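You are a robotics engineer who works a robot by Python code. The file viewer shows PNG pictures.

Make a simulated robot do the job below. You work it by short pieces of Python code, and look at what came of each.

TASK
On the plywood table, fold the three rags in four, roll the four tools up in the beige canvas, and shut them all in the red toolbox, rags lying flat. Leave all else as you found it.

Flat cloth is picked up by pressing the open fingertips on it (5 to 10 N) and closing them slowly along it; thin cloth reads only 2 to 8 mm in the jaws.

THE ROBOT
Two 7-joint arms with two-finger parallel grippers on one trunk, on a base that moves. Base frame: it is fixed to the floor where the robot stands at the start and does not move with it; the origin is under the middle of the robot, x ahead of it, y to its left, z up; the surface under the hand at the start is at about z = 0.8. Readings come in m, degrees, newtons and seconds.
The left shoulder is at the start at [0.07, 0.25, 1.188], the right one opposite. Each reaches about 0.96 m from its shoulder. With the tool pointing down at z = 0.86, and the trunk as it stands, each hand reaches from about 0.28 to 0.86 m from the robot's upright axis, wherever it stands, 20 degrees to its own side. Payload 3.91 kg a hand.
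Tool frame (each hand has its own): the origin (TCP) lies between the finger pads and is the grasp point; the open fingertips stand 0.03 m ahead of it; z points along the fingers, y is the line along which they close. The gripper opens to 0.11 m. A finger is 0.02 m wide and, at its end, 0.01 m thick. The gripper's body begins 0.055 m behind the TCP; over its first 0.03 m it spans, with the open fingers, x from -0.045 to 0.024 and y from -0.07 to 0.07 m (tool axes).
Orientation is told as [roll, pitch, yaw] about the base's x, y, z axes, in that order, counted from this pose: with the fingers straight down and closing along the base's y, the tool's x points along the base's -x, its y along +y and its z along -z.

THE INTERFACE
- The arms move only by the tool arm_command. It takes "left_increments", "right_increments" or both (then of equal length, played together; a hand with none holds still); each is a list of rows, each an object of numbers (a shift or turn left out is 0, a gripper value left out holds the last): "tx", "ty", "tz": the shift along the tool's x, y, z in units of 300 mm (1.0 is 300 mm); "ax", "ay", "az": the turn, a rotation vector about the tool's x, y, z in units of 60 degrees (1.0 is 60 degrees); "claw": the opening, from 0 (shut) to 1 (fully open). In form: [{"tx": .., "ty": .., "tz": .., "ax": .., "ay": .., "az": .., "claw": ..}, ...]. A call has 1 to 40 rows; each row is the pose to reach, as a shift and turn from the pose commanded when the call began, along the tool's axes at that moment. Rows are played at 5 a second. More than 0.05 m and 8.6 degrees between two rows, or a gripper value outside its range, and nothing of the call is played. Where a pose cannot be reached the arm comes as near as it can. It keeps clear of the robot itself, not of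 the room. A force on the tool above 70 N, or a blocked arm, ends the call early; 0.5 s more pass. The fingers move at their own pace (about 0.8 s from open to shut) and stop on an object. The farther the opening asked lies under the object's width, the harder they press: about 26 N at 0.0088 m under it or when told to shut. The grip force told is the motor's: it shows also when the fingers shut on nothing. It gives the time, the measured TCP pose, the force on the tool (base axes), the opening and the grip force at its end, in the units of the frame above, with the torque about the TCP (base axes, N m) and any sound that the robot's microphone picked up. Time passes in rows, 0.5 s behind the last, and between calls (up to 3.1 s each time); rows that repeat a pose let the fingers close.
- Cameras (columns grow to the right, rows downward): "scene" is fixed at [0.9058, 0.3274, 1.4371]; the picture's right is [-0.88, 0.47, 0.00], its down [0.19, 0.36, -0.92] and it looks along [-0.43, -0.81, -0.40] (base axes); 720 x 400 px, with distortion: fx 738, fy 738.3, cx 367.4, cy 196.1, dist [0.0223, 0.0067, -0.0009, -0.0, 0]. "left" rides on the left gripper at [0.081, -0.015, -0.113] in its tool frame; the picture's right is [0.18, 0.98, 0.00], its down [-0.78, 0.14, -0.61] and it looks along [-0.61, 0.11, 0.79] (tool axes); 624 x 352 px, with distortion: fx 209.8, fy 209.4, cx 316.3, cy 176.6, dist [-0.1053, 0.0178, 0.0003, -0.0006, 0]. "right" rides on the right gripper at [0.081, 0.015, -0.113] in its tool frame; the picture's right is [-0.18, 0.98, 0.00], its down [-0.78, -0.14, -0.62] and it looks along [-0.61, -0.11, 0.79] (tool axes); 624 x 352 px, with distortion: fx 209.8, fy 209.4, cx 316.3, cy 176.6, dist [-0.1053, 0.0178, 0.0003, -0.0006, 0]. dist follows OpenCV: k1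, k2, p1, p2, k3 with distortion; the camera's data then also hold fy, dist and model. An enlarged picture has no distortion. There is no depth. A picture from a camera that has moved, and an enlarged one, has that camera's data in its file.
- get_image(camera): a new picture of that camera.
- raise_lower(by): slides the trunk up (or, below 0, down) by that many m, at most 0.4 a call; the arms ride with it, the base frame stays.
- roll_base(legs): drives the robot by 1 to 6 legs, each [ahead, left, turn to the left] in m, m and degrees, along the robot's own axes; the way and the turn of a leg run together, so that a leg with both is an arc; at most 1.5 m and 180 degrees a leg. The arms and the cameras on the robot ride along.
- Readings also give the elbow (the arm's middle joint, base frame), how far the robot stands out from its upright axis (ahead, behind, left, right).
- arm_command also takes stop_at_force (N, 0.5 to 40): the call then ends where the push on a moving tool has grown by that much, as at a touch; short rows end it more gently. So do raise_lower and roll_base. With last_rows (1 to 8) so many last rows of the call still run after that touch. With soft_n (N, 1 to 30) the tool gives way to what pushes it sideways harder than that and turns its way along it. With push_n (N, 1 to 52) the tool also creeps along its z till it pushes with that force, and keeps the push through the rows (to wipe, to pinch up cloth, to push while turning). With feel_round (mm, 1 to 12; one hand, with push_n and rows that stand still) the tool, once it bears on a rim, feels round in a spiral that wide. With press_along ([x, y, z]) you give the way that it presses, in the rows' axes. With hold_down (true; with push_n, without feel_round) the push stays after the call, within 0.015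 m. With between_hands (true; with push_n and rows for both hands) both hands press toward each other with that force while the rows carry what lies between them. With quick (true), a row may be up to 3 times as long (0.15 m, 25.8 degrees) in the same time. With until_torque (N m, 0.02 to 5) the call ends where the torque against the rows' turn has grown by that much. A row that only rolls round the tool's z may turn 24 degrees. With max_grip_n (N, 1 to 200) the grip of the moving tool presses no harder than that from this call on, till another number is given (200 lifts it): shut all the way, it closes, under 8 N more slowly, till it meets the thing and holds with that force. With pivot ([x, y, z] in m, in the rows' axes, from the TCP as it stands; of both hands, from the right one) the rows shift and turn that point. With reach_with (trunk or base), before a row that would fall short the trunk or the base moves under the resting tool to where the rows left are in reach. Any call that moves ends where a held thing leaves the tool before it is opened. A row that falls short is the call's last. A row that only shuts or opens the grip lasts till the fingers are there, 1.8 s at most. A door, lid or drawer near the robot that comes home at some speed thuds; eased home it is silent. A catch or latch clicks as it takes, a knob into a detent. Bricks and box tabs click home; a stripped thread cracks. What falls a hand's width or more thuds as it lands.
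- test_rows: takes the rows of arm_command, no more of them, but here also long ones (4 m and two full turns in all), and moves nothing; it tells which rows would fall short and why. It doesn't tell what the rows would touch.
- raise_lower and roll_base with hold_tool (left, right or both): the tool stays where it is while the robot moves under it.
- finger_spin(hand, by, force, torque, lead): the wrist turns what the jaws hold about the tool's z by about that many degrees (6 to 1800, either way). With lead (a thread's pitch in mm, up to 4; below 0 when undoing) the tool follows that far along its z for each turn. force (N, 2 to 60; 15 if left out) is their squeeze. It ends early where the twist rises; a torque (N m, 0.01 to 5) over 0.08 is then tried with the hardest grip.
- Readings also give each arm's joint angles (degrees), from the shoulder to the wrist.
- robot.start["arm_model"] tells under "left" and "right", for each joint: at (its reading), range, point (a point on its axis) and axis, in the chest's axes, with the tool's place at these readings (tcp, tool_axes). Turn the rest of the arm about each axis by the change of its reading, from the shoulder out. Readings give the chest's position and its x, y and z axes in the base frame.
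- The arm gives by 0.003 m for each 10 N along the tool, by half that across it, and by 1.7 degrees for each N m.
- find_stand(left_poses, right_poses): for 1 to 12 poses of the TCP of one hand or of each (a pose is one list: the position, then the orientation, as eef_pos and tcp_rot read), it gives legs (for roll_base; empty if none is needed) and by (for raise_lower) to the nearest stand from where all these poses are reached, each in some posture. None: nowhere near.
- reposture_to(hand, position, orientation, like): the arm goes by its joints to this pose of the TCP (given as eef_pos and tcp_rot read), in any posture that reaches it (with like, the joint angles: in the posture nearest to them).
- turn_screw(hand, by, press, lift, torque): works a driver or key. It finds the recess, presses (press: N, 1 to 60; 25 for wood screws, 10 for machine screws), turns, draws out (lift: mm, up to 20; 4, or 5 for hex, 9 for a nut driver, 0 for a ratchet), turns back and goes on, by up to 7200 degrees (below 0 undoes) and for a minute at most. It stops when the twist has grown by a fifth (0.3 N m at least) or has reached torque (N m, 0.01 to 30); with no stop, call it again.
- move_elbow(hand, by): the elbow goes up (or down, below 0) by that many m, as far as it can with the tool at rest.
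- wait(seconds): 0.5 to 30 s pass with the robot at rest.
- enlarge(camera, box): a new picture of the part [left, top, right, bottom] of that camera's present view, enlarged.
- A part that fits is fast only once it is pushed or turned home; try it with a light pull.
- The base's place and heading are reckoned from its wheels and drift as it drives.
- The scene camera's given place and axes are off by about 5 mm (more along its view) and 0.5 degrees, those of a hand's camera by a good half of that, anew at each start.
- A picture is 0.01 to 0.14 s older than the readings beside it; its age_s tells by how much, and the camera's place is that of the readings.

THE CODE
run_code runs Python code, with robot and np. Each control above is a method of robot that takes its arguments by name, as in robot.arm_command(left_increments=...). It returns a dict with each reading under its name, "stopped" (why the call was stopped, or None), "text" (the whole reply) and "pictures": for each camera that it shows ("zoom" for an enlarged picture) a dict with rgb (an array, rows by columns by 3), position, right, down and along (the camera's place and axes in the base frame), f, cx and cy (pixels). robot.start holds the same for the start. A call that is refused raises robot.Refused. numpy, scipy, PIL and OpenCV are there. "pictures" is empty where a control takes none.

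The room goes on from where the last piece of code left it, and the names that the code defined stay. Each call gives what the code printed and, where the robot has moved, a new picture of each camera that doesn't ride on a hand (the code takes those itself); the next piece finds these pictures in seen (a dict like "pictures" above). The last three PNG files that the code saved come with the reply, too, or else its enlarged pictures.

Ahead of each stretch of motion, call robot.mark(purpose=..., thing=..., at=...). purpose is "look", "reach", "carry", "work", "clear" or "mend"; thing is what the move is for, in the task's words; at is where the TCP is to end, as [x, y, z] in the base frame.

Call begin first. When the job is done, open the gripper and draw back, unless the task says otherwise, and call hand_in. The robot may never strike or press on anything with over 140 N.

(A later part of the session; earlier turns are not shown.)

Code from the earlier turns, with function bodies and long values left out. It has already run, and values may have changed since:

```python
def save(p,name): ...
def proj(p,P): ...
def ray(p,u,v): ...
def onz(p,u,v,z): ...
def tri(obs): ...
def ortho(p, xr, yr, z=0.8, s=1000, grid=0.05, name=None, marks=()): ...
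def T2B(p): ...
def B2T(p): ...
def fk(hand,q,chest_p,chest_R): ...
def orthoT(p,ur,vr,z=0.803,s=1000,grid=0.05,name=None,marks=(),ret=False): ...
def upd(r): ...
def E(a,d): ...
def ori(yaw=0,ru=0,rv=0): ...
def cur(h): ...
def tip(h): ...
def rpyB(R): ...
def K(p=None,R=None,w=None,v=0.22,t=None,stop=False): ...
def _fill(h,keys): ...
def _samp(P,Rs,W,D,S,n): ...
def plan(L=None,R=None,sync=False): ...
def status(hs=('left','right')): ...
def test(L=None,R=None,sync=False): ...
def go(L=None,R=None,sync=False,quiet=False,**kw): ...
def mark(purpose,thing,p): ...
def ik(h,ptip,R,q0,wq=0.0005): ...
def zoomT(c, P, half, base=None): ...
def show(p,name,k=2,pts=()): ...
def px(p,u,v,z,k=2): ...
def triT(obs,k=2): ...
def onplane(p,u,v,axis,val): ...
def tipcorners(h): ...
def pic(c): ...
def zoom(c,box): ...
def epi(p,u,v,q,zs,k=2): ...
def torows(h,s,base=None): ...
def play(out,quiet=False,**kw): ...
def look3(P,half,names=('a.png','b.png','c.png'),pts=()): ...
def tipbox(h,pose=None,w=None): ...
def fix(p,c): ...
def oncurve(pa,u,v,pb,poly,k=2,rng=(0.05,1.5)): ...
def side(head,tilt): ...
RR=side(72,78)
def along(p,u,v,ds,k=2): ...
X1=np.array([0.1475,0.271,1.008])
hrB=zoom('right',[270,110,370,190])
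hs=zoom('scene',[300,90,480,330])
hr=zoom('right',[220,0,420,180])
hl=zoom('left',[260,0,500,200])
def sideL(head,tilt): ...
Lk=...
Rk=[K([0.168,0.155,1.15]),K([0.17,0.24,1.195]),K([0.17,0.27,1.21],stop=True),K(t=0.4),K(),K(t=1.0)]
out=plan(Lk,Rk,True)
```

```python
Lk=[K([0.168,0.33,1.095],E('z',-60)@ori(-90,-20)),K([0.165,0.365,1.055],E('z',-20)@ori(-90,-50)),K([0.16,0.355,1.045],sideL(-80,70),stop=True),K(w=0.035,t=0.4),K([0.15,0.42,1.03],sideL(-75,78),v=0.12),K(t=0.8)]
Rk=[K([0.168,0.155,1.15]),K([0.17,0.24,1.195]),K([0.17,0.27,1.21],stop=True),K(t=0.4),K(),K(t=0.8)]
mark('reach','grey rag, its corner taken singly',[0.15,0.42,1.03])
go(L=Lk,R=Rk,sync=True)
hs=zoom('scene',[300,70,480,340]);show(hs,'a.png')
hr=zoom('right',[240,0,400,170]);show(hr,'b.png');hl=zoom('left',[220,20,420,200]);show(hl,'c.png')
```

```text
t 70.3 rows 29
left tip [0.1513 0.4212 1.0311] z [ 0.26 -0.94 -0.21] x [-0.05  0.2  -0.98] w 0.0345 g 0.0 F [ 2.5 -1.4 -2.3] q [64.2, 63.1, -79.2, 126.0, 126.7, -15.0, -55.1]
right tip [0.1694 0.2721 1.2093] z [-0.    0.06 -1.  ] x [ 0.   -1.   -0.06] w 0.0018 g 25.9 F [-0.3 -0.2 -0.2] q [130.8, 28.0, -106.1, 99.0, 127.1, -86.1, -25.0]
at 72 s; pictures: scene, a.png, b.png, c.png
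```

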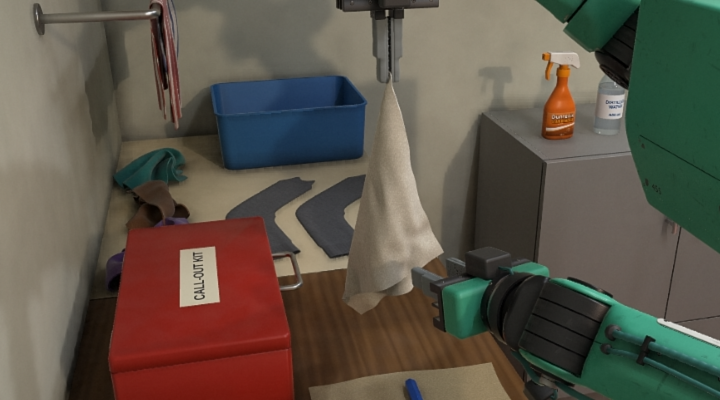

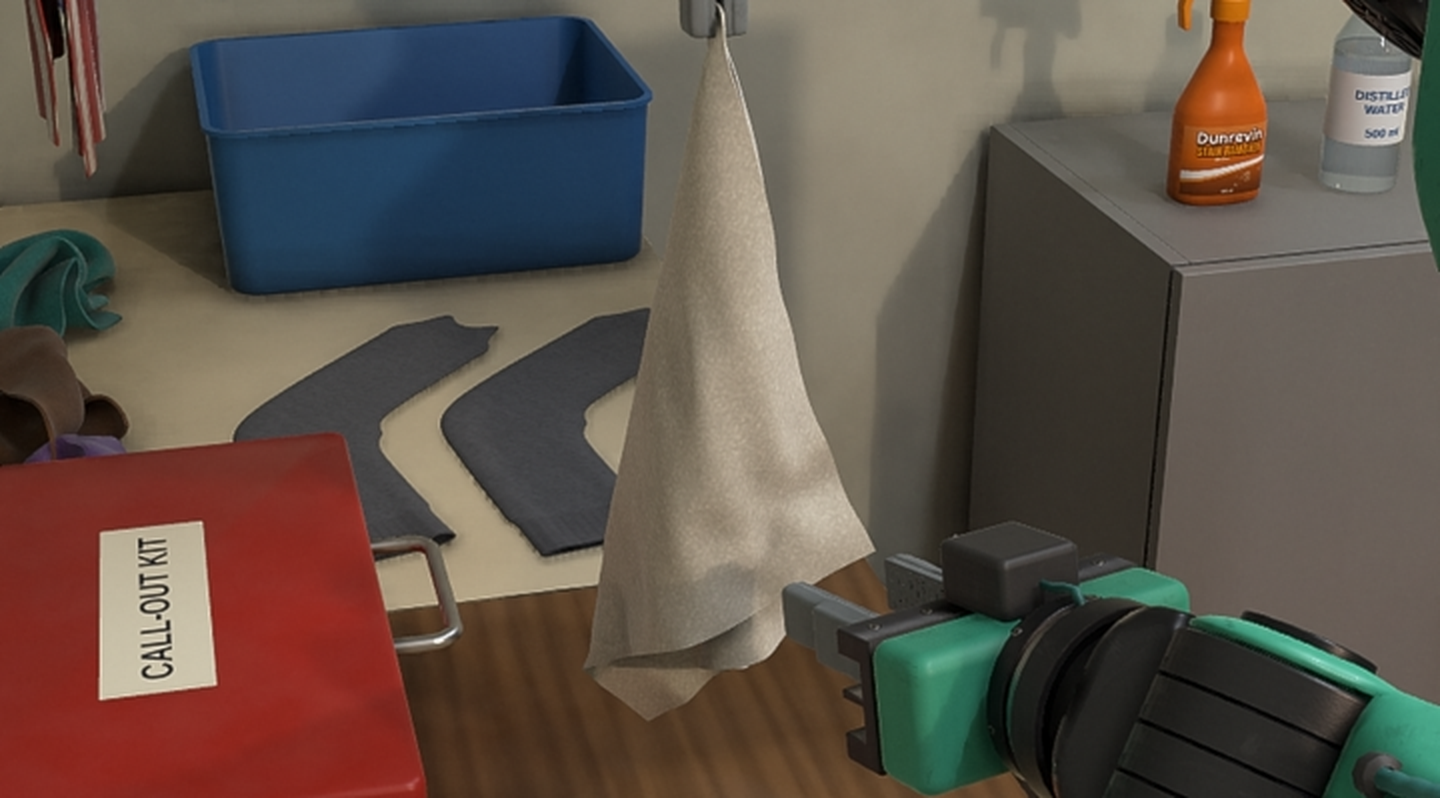

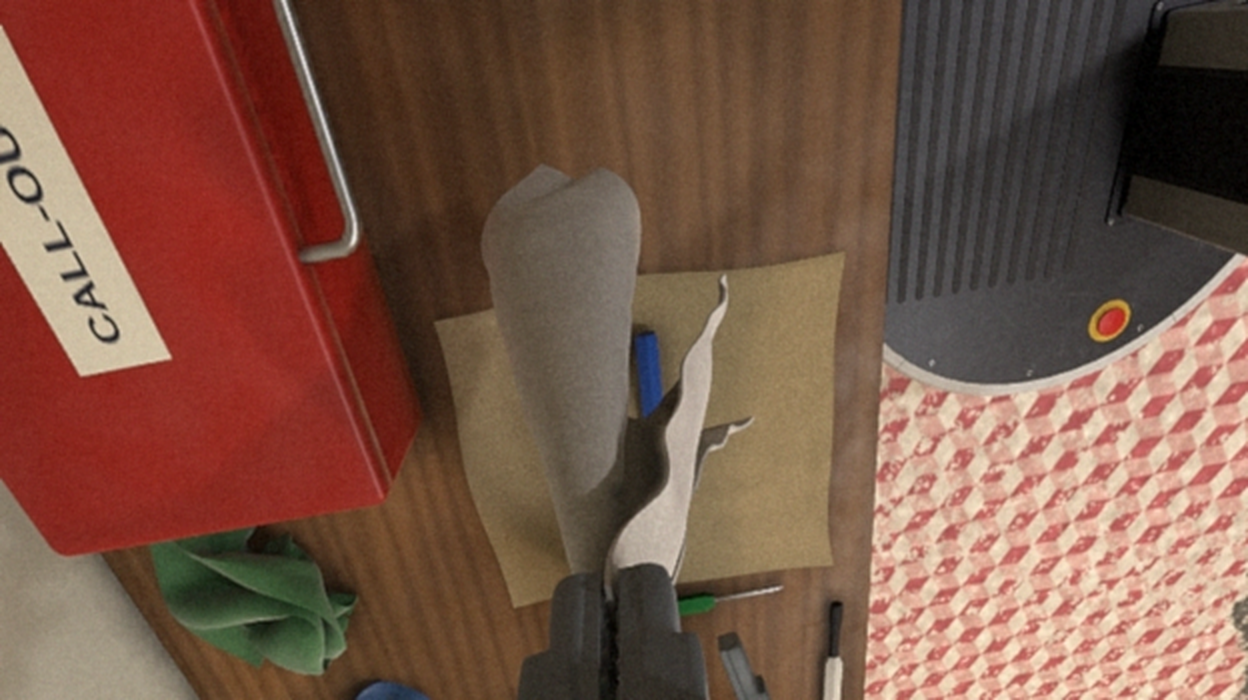

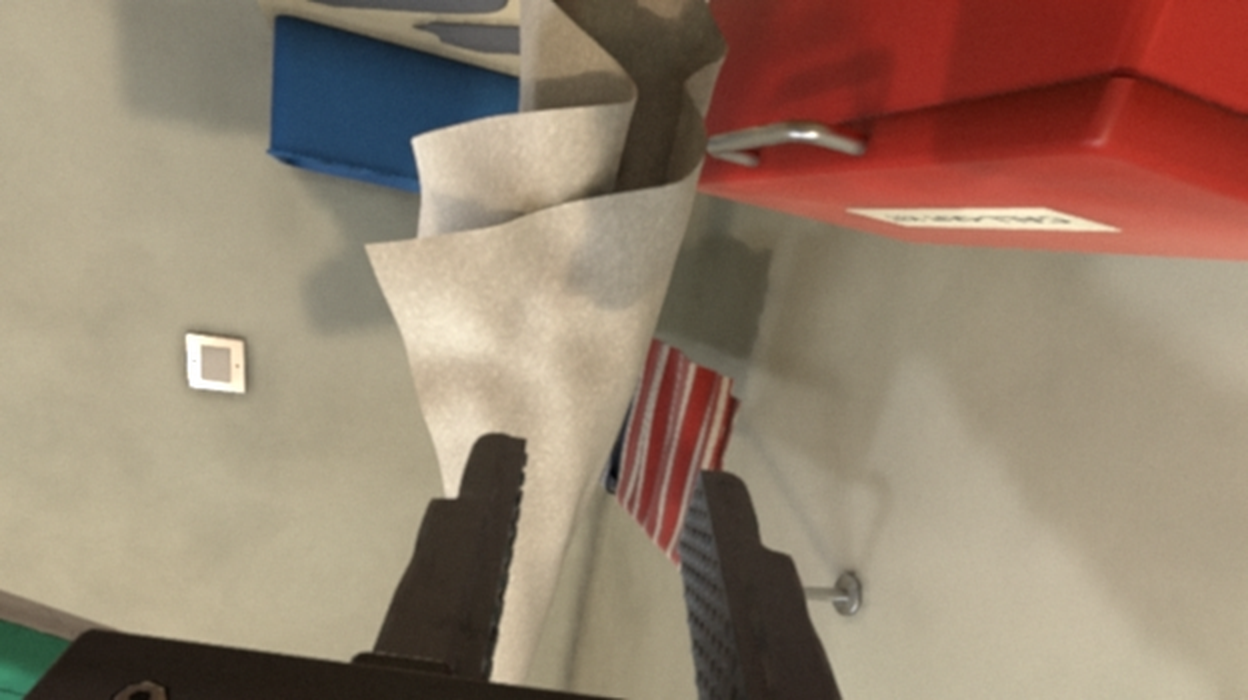

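```python
C,e=triT([(hs,874,551),(hr,752,419),(hl,365,245)]);print('C',C,e,np.linalg.norm(C-tip('right')))
Y,e=triT([(hr,724,276),(hl,413,138)]);print('Y',Y,e,np.linalg.norm(Y-tip('right')))
bot=[(365,245),(420,238),(500,222),(560,205),(640,190),(690,176)]
for q in[(840,570),(812,585),(740,620),(680,650)]: print(oncurve(hs,*q,hl,bot))
up=[(365,245),(403,340),(425,420),(443,495)]
for q in[(848,500),(828,445),(800,375)]: print(oncurve(hs,*q,hl,up))
print('bottom',px(hs,650,720,0.87))
```

```text
C [0.107  0.3238 0.9915] [[1.5, -1.8], [5.1, -0.4], [11.2, -2.1]] 0.23236201028122933
Y [0.1164 0.2705 0.9611] [[0.3, -0.1], [0.3, 0.0]] 0.25379707514286126
(array([0.1252, 0.3293, 0.9856]), np.float64(0.2))
(array([0.1381, 0.331 , 0.9808]), np.float64(0.5))
(array([0.1699, 0.3317, 0.9681]), np.float64(0.6))
(array([0.1957, 0.3297, 0.9556]), np.float64(17.3))
(array([0.1064, 0.2794, 0.9923]), np.float64(16.1))
(array([0.1074, 0.2503, 1.0062]), np.float64(0.0))
(array([0.1243, 0.2591, 1.0467]), np.float64(0.3))
bottom [0.1914 0.2498 0.87  ]
at 72 s; pictures: none, as the robot has not moved
```

```python
Hp=np.array([0.16,0.272,1.21]);RRh=E('z',-75)@cur('right')[1]
Cp=Hp+E('z',-75)@(C-tip('right'));print(Cp)
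RLs=sideL(-62,80)
Lk=[K(Cp+[0,0,0.012]-0.06*RLs[:,2],RLs,w=0.03)];Rk=[K(Hp,RRh),K(t=0.6)]
mark('reach','grey rag, its corner taken singly',Cp)
go(L=Lk,R=Rk)
hs,hr,hl=look3(Cp+[0,0,0.015],0.07,pts=[Cp])
```

```text
[0.1938 0.3456 0.9922]
t 76.5 rows 17
left tip [0.1658 0.3974 1.0141] z [ 0.46 -0.87 -0.18] x [-0.08  0.16 -0.98] w 0.0315 g 0.0 F [ 2.2 -1.6 -1.7] q [91.5, 56.2, -116.4, 129.6, 130.5, 16.6, -53.2]
right tip [0.1592 0.2703 1.2095] z [ 0.06  0.01 -1.  ] x [-0.96 -0.27 -0.06] w 0.0018 g 26.0 F [-0.4 -0.6 -0.1] q [143.7, 23.5, -120.4, 102.1, 134.1, -77.3, 45.2]
at 77 s; pictures: scene, a.png, b.png, c.png
```

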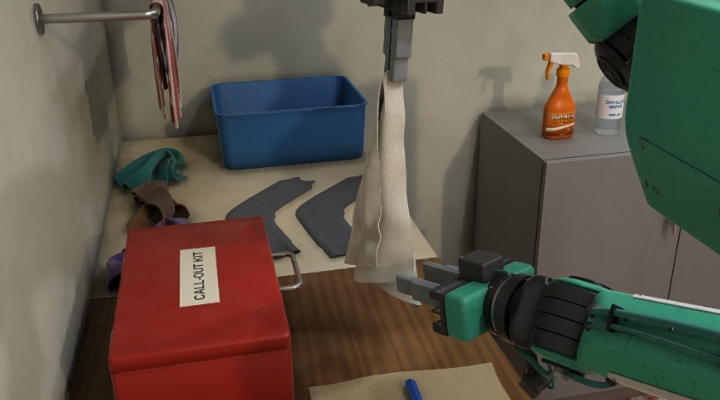

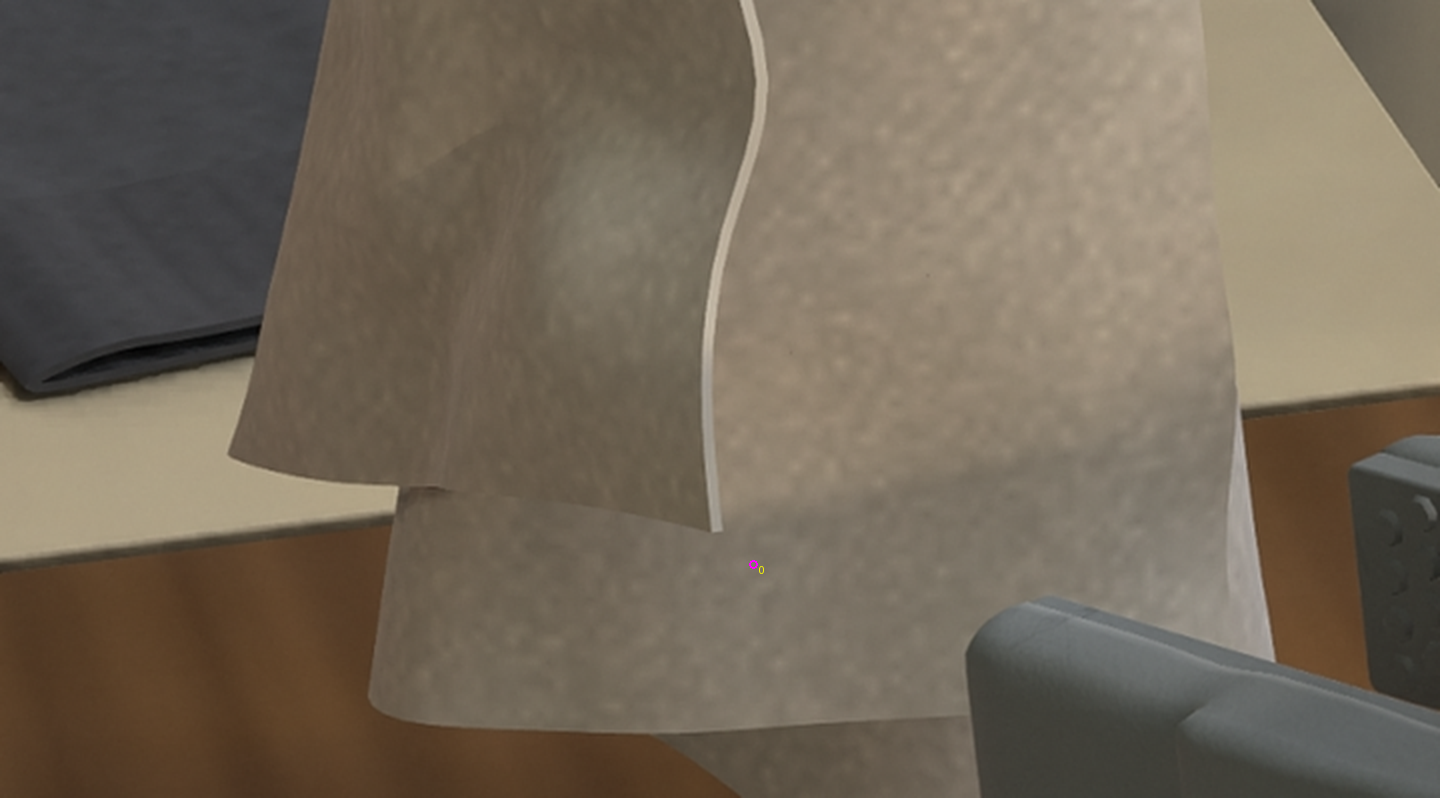

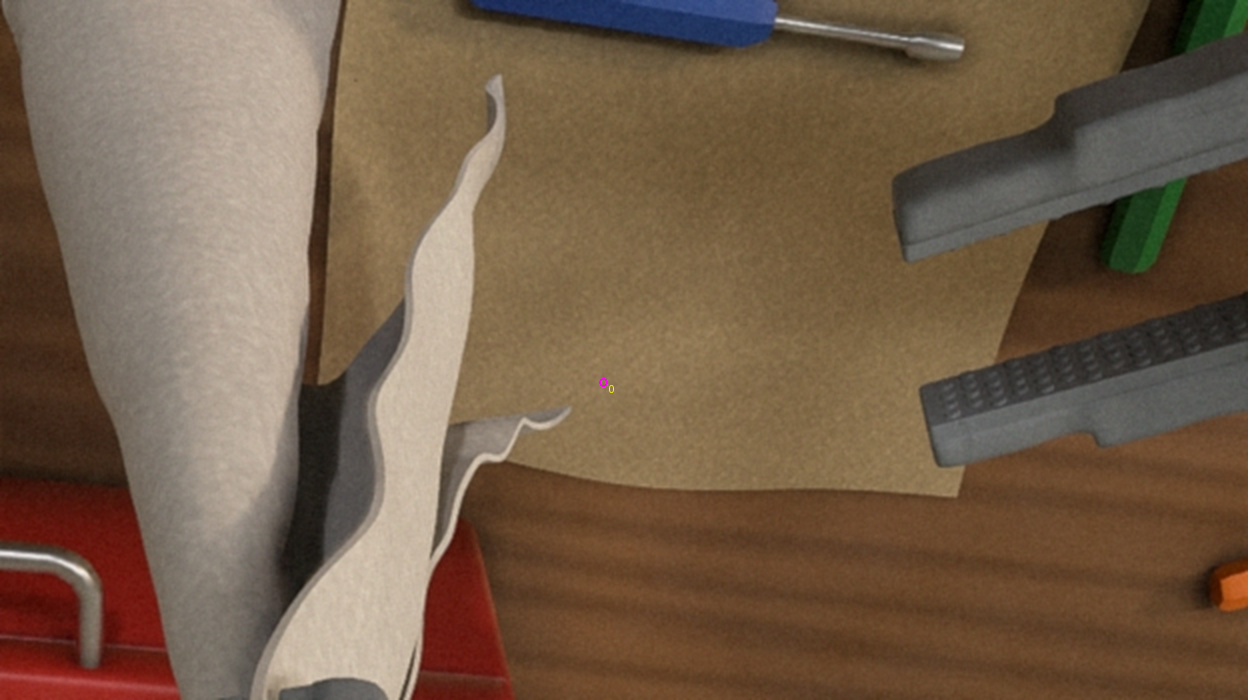

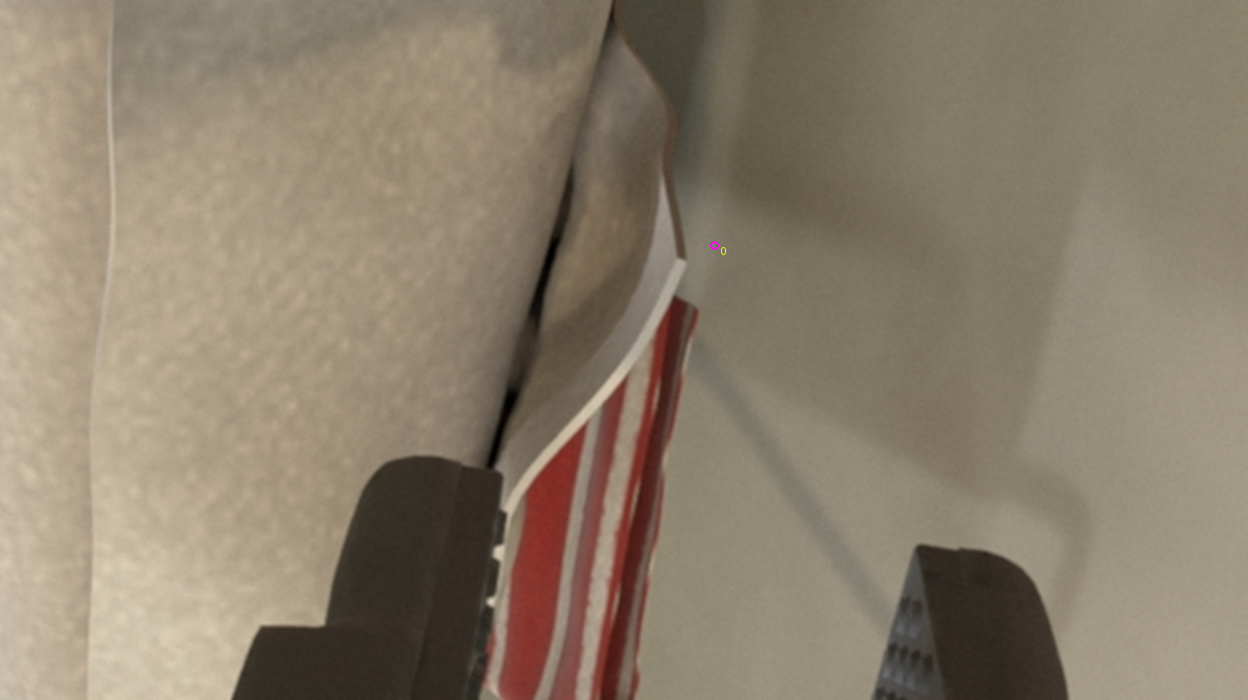

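```python
C,e=triT([(hs,715,530),(hr,570,408),(hl,682,261)]);print(C,e)
C2,e=triT([(hs,715,530),(hl,682,261)]);print(C2,e)
tg=C+[0,0,0.013]+0.025*RLs[:,2]-0.004*RLs[:,1];print(tg)
go(L=[K(tg-0.035*RLs[:,2],RLs,v=0.12),K(tg,v=0.09,stop=True),K(w=0.0,t=0.4),K(t=0.4)])
show(zoom('left',[270,110,370,190]),'a.png');show(zoomT('right',C,0.05),'b.png')
print(np.linalg.norm(tip('left')-tip('right')))
```

```text
[0.1964 0.3393 0.9946] [[-4.1, -11.1], [1.2, -6.1], [10.0, -2.5]]
[0.1949 0.34   0.9941] [[5.2, -7.6], [6.1, -4.7]]
[0.2044 0.3157 1.0033]
t 79.9 rows 10
left tip [0.2045 0.3154 1.0042] z [ 0.46 -0.87 -0.17] x [-0.08  0.15 -0.99] w 0.002 g 25.4 F [ 2.5 -1.3 -1.6] q [92.8, 39.8, -117.8, 121.1, 138.4, 24.8, -54.2]
0.2151642442641093
at 80 s; pictures: scene, a.png, b.png
```

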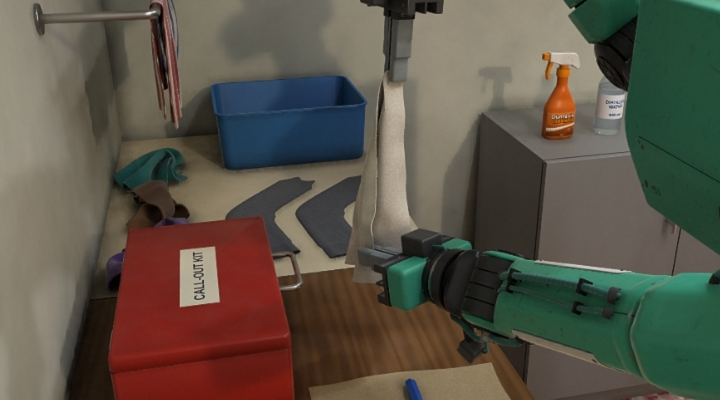

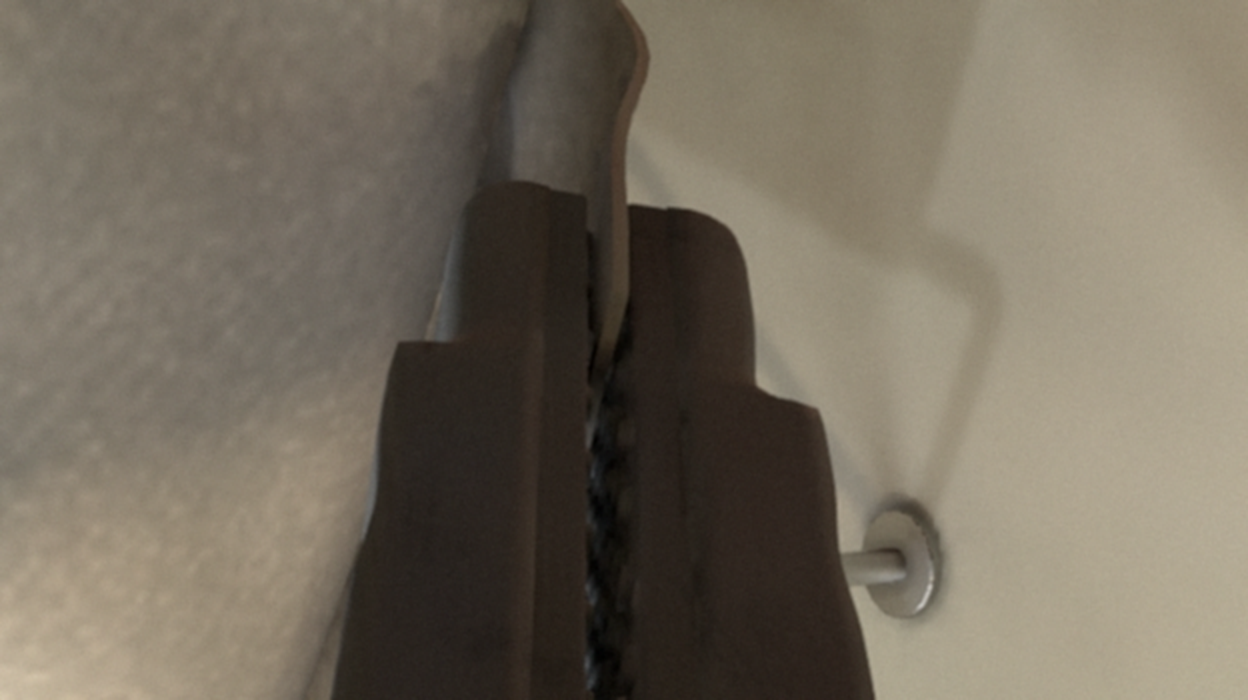

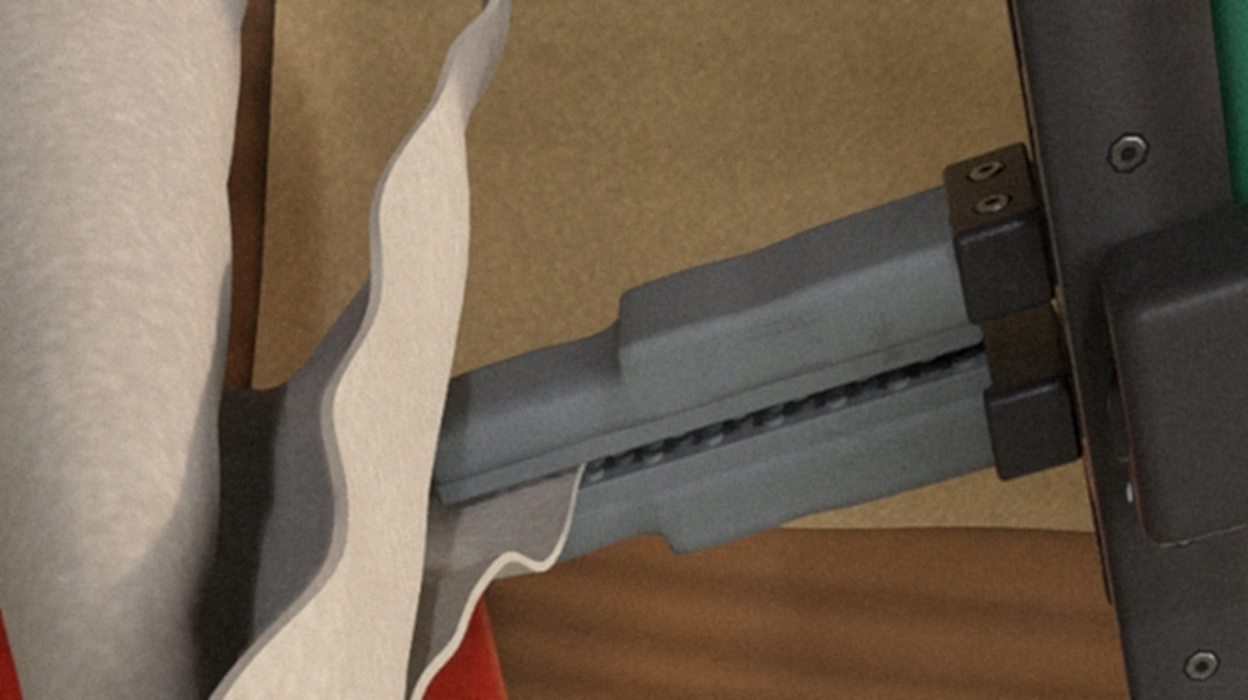

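```python
Lk=[K([0.175,0.345,1.035],sideL(-74,52)),K([0.135,0.315,1.07],sideL(-85,24)),K([0.10,0.265,1.08],sideL(-90,5)),K(t=0.6)]
Rk=[K([0.15,0.20,1.18],ori(45,3)),K([0.125,0.115,1.125],ori(72,4)),K([0.10,0.051,1.08],ori(90,4)),K(t=0.6)]
out=plan(Lk,Rk,True);print([round(float(np.linalg.norm(a[0]-b[0])),3) for a,b in zip(out['left'],out['right'])])
test(L=Lk,R=Rk,sync=True)
mark('work','grey rag, spread between the hands',[0.10,0.265,1.08])
go(L=Lk,R=Rk,sync=True)
hs=zoom('scene',[330,110,500,350]);show(hs,'a.png')
hr=zoom('right',[220,0,420,180]);show(hr,'b.png');hl=zoom('left',[220,0,420,180]);show(hl,'c.png')
```

```text
[0.211, 0.207, 0.205, 0.206, 0.207, 0.206, 0.204, 0.204, 0.205, 0.209, 0.211, 0.213, 0.214, 0.214, 0.214, 0.214]
16 rows: every row is in reach
t 84.3 rows 16
left tip [0.1002 0.2654 1.079 ] z [ 0.01 -0.09 -1.  ] x [-0.    1.   -0.09] w 0.002 g 26.2 F [ 0.1 -0.2 -0.5] q [135.9, 3.5, -119.9, 105.2, 135.2, -55.8, -13.0]
right tip [0.1002 0.0513 1.0786] z [ 0.    0.07 -1.  ] x [-0.01 -1.   -0.07] w 0.0018 g 26.1 F [-0.2  0.   0.1] q [132.8, 63.6, -120.8, 123.8, 111.5, -84.1, -35.6]
at 86 s; pictures: scene, a.png, b.png, c.png
```

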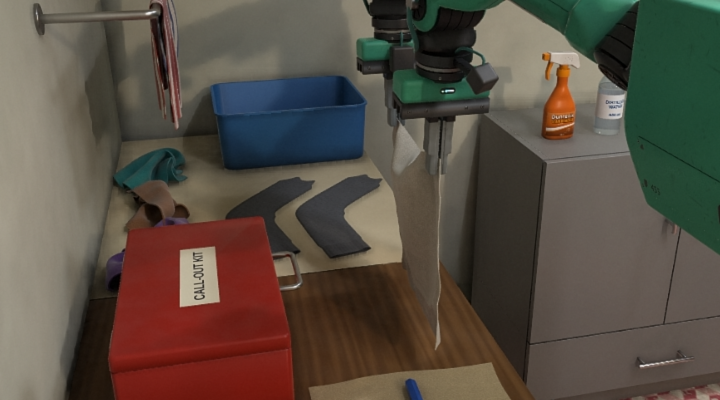

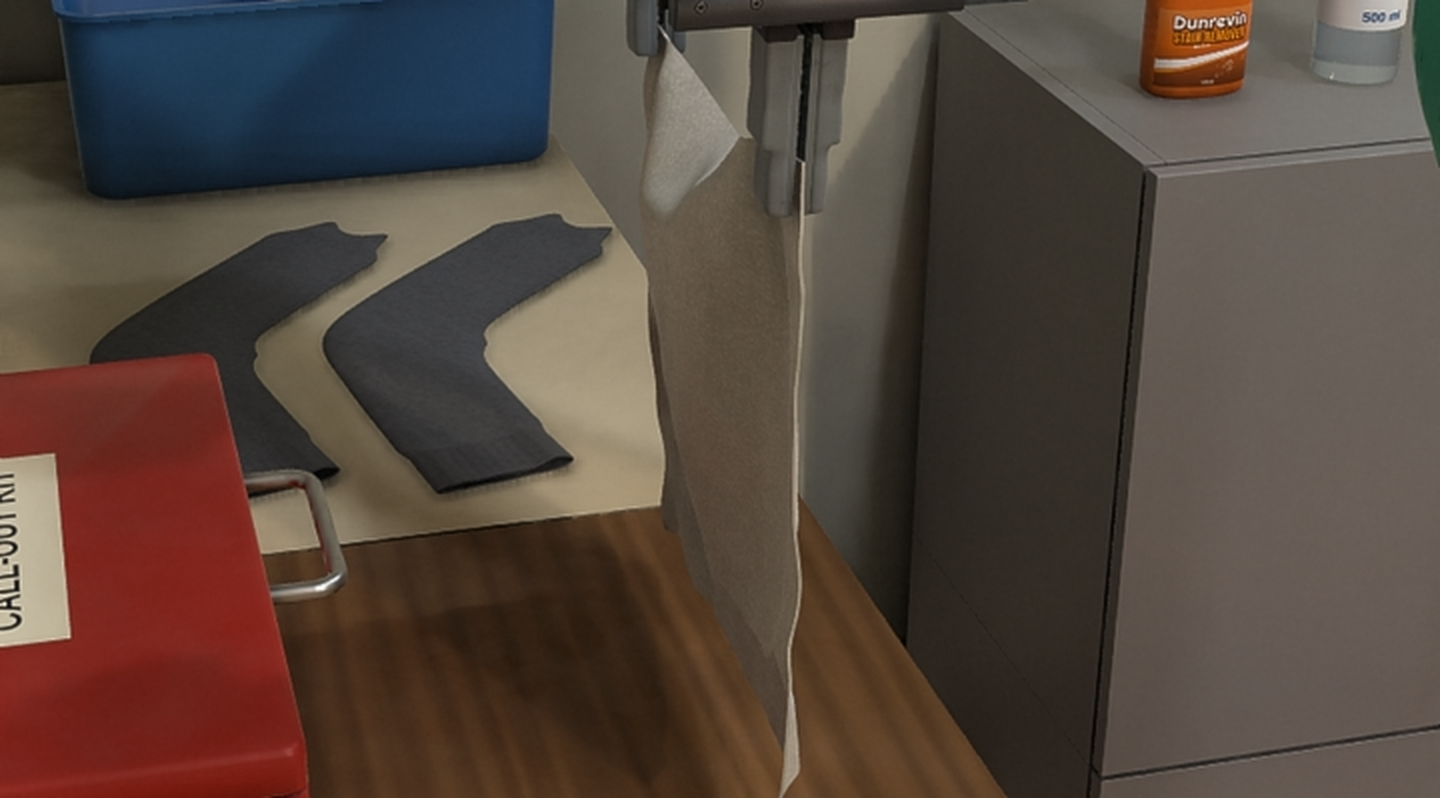

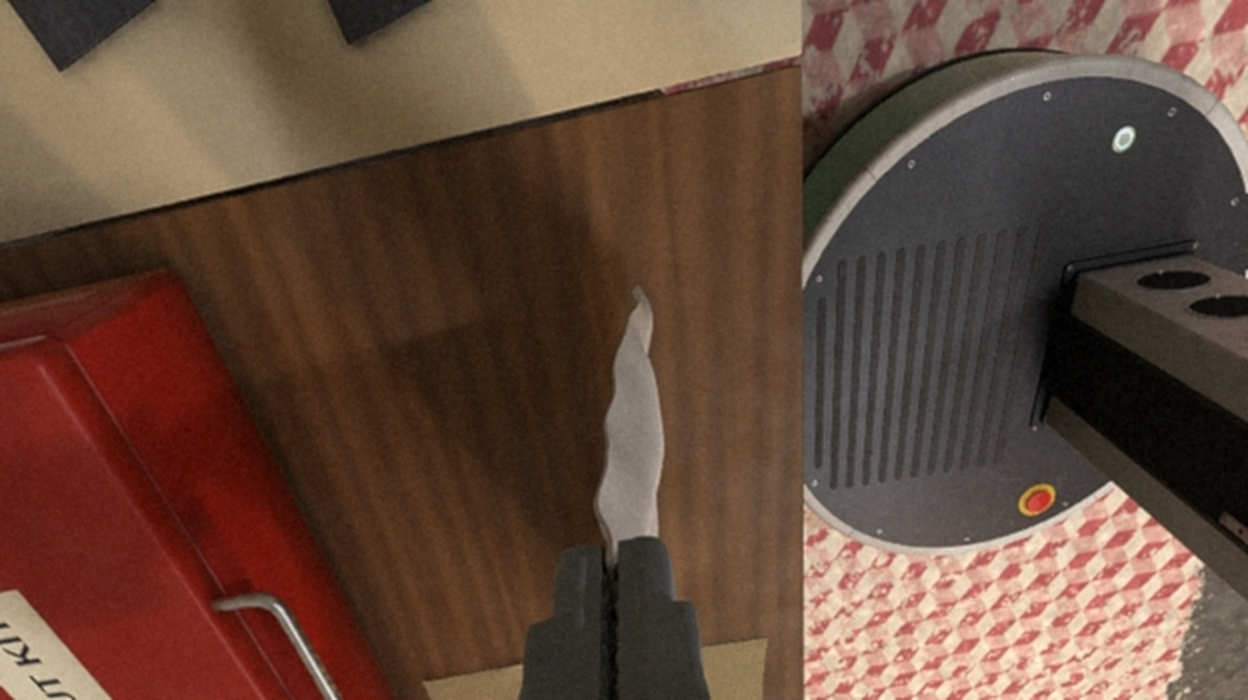

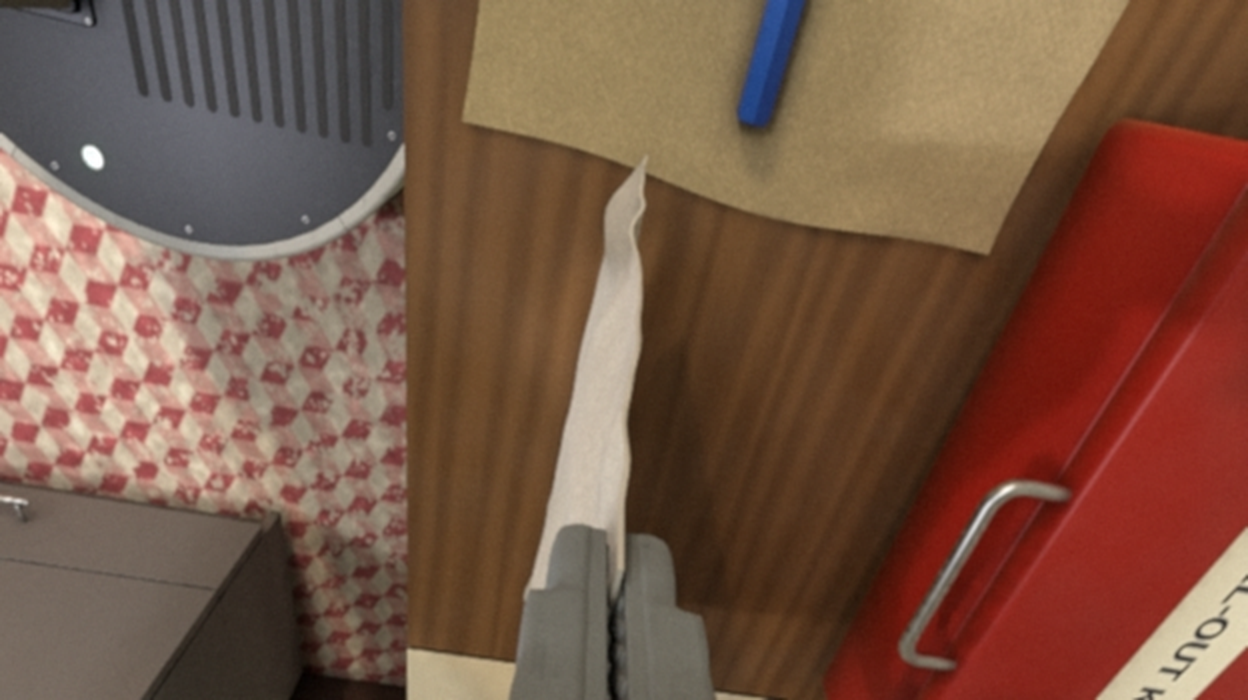

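```python
hsb=zoom('scene',[400,300,480,370]);show(hsb,'a.png')
BL=triT([(hs,780,800),(hl,646,157)]);BR=triT([(hs,668,528),(hr,638,287)]);print(BL,BR)
print('TL',onplane(hs,801/2,160/2,0,0.10),oncurve(hs,801,160,hl,[(620,590),(616,640)]))
```

```text
(array([0.1073, 0.3117, 0.8363]), [[4.6, 0.9], [3.7, 3.1]]) (array([0.0879, 0.0547, 0.823 ]), [[2.7, -0.1], [-2.9, -0.1]])
TL [0.1    0.2731 1.1043] (array([0.1002, 0.2732, 1.1046]), np.float64(0.5))
at 86 s; pictures: a.png
```

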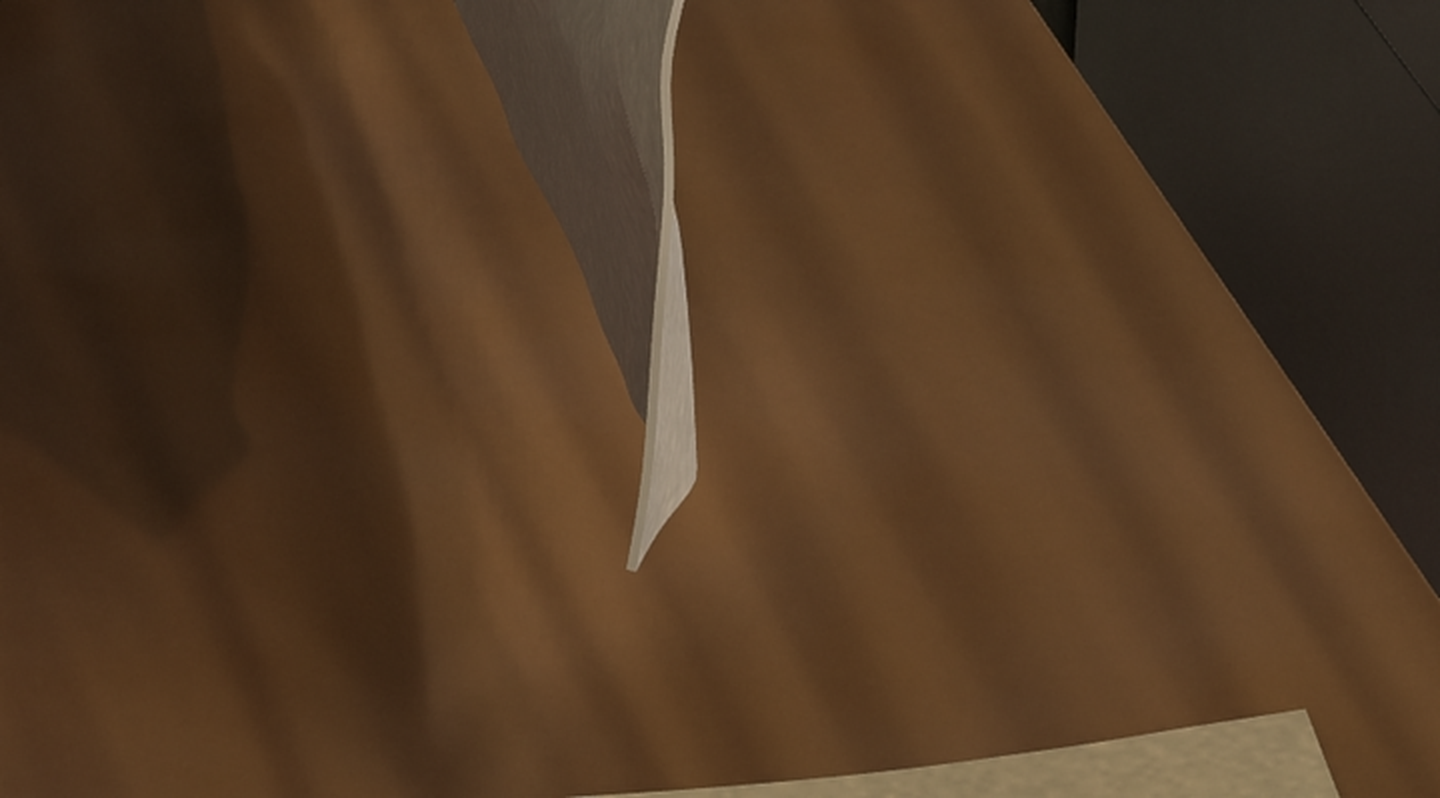

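```python
def edgekeys(path,vL,vR,dL,dR,duL=0,duR=0,v=0.12):
    Lk=[];Rk=[]
    for u,z,th in path:
        d=np.array([np.sin(np.radians(th)),0,-np.cos(np.radians(th))])
        Lk.append(K(np.array([u+duL,vL,z])+dL*d,E('y',-th)@ori(-90,-5),v=v));Rk.append(K(np.array([u+duR,vR,z])+dR*d,E('y',-th)@ori(90,4),v=v))
    return Lk,Rk
Lk,Rk=edgekeys([(0.112,1.082,0),(0.15,1.055,0),(0.243,0.972,6)],0.256,0.031,0.024,0.011)
test(L=Lk,R=Rk,sync=True)
mark('work','grey rag, first fold',[0.245,0.256,0.95])
go(L=Lk,R=Rk,sync=True)
hs=zoom('scene',[270,170,470,370]);show(hs,'a.png')
hr=pic('right');show(hr,'b.png');hl=pic('left');show(hl,'c.png')
```

```text
11 rows: every row is in reach
t 88.9 rows 11
left tip [0.2447 0.2559 0.9474] z [ 0.1  -0.09 -0.99] x [ 0.01  1.   -0.09] w 0.002 g 25.9 F [ 0.1 -0.4 -0.1] q [116.7, -2.1, -128.4, 85.6, 120.8, -51.1, -19.7]
right tip [0.2442 0.0323 0.9613] z [ 0.1   0.07 -0.99] x [ 0.01 -1.   -0.07] w 0.0018 g 26.4 F [-0.4 -0.6 -0.4] q [113.2, 54.5, -121.4, 104.2, 98.7, -68.2, -45.5]
at 89 s; pictures: scene, a.png, b.png, c.png
```

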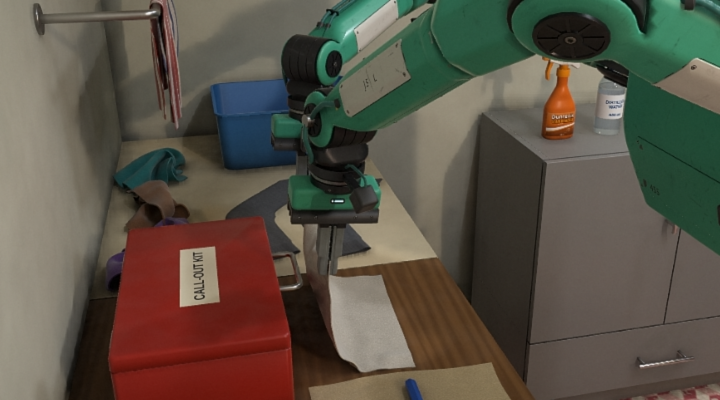

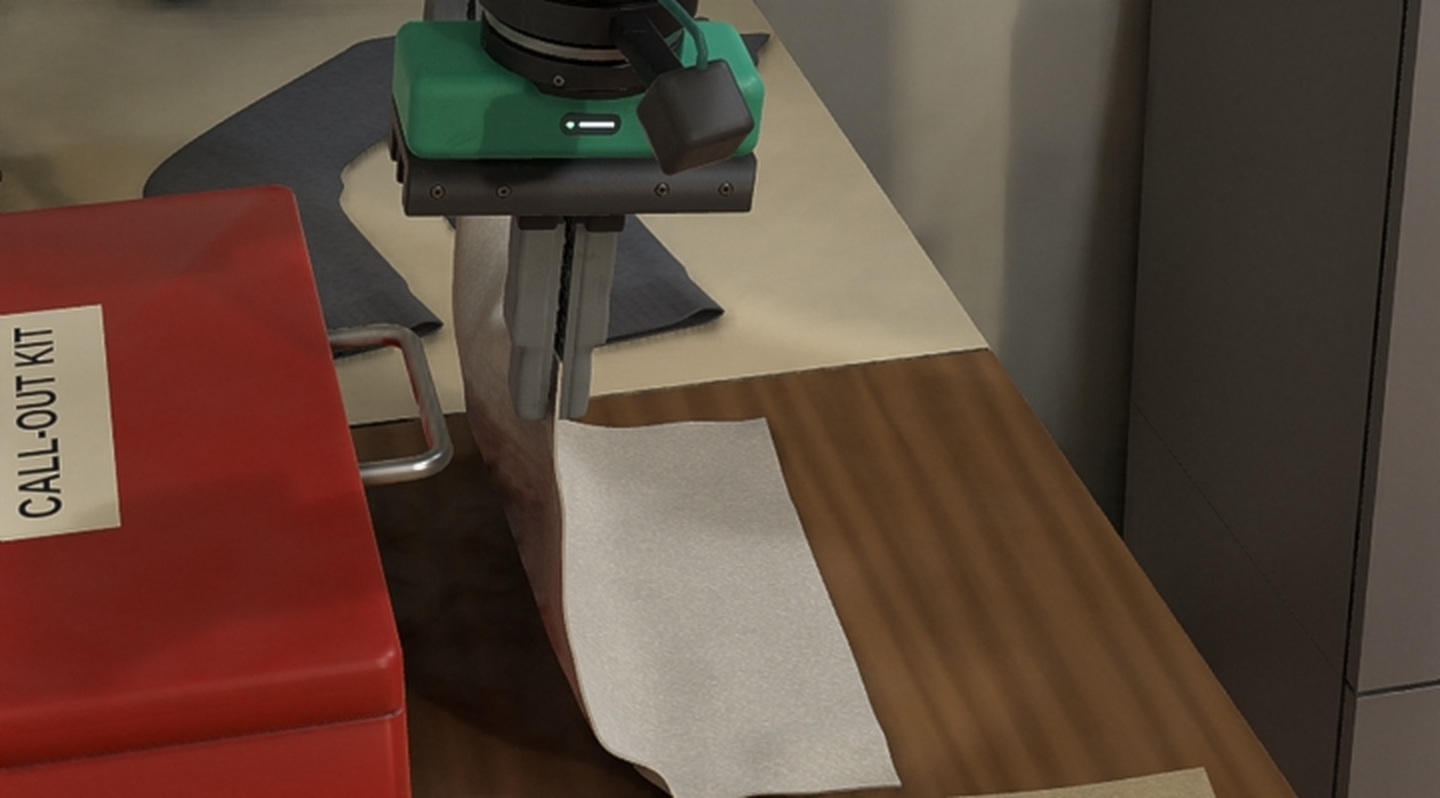

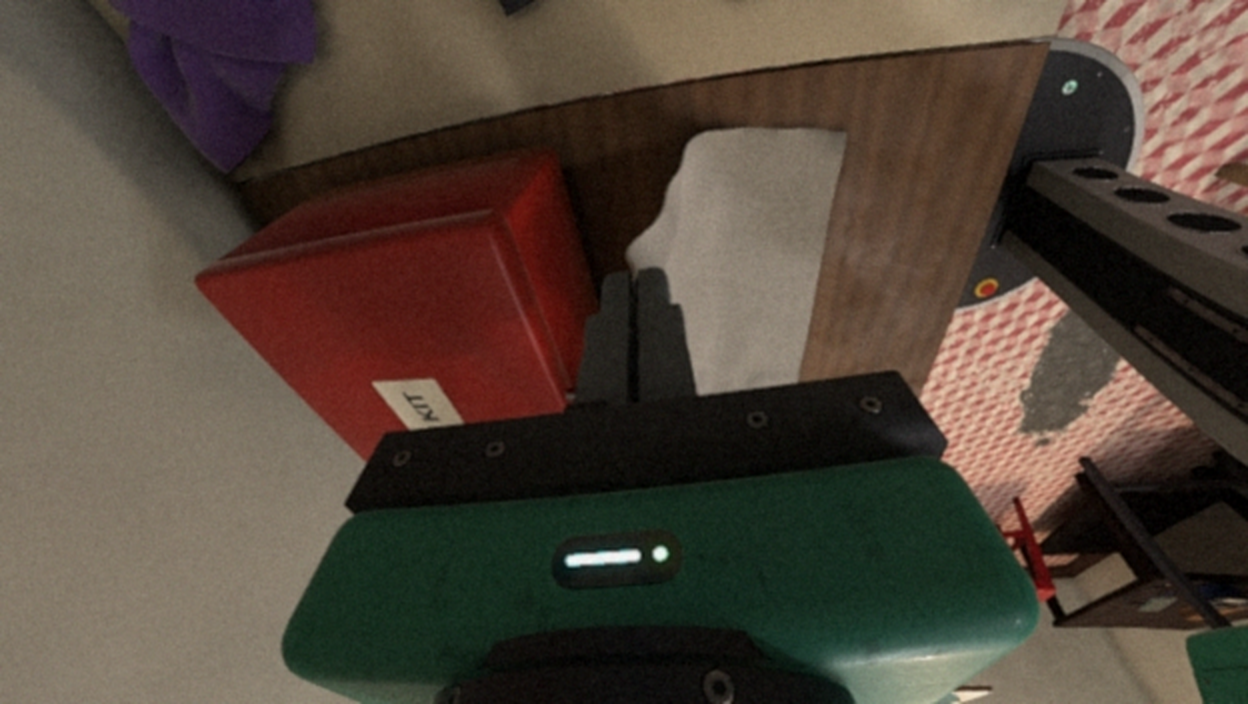

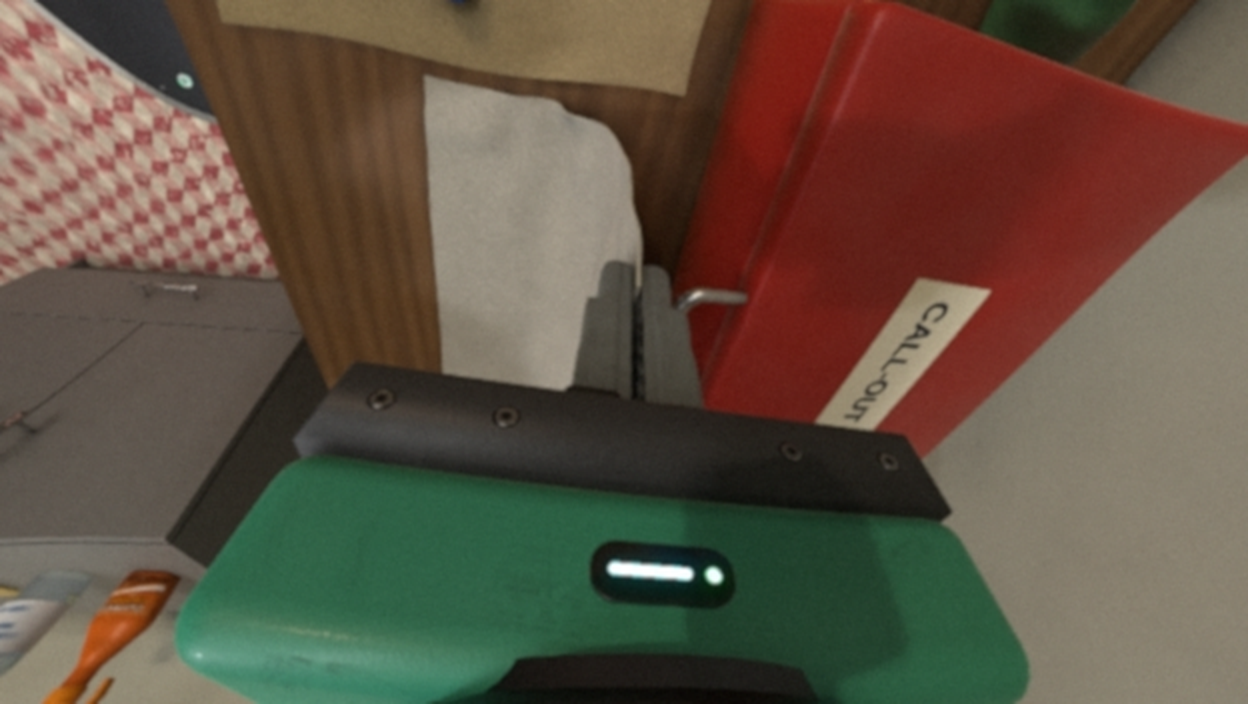

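```python
bl=px(hl,425,75,0.802);br=px(hr,847,131,0.802);print(bl,br,px(hs,900,785,0.802),px(hs,765,418,0.802))
def foldkeys(bl,br,dL,dR,path,oL=0.010,oR=0.010,v=0.12,w0=None):
    # path: (du beyond the lower edge, z, tilt) of the held corners
    Lk=[];Rk=[];n=len(path)
    for i,(du,z,th) in enumerate(path):
        d=np.array([np.sin(np.radians(th)),0,-np.cos(np.radians(th))]);f=min(1,(i+1)/(n-1))
        vl=tip('left')[1]*(1-f)+(bl[1]-oL)*f;vr=tip('right')[1]*(1-f)+(br[1]+oR)*f
        Lk.append(K(np.array([bl[0]+du,vl,z])+dL*d,E('y',-th)@ori(-90,-5),v=v));Rk.append(K(np.array([br[0]+du,vr,z])+dR*d,E('y',-th)@ori(90,4),v=v))
    return Lk,Rk
Lk,Rk=foldkeys(bl,br,0.024,0.011,[(0.112,0.935,15),(0.08,0.888,30),(0.035,0.852,42),(0.0,0.832,45)],oL=0.014,oR=0.012)
for a,b in zip(Lk,Rk):print(a['p'],b['p'],np.linalg.norm(a['p']-b['p']))
test(L=Lk,R=Rk,sync=True)
```

```text
[0.1285 0.2924 0.802 ] [0.1187 0.0283 0.802 ] [0.1311 0.2948 0.802 ] [0.1165 0.0313 0.802 ]
[0.2467 0.2634 0.9118] [0.2336 0.035  0.9244] 0.22908166887475506
[0.2205 0.2709 0.8672] [0.2042 0.0376 0.8785] 0.23405722779988294
[0.1795 0.2784 0.8342] [0.1611 0.0403 0.8438] 0.23898997277707426
[0.1454 0.2784 0.815 ] [0.1265 0.0403 0.8242] 0.23901004036994639
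10 rows: every row is in reach
at 89 s; pictures: scene
```

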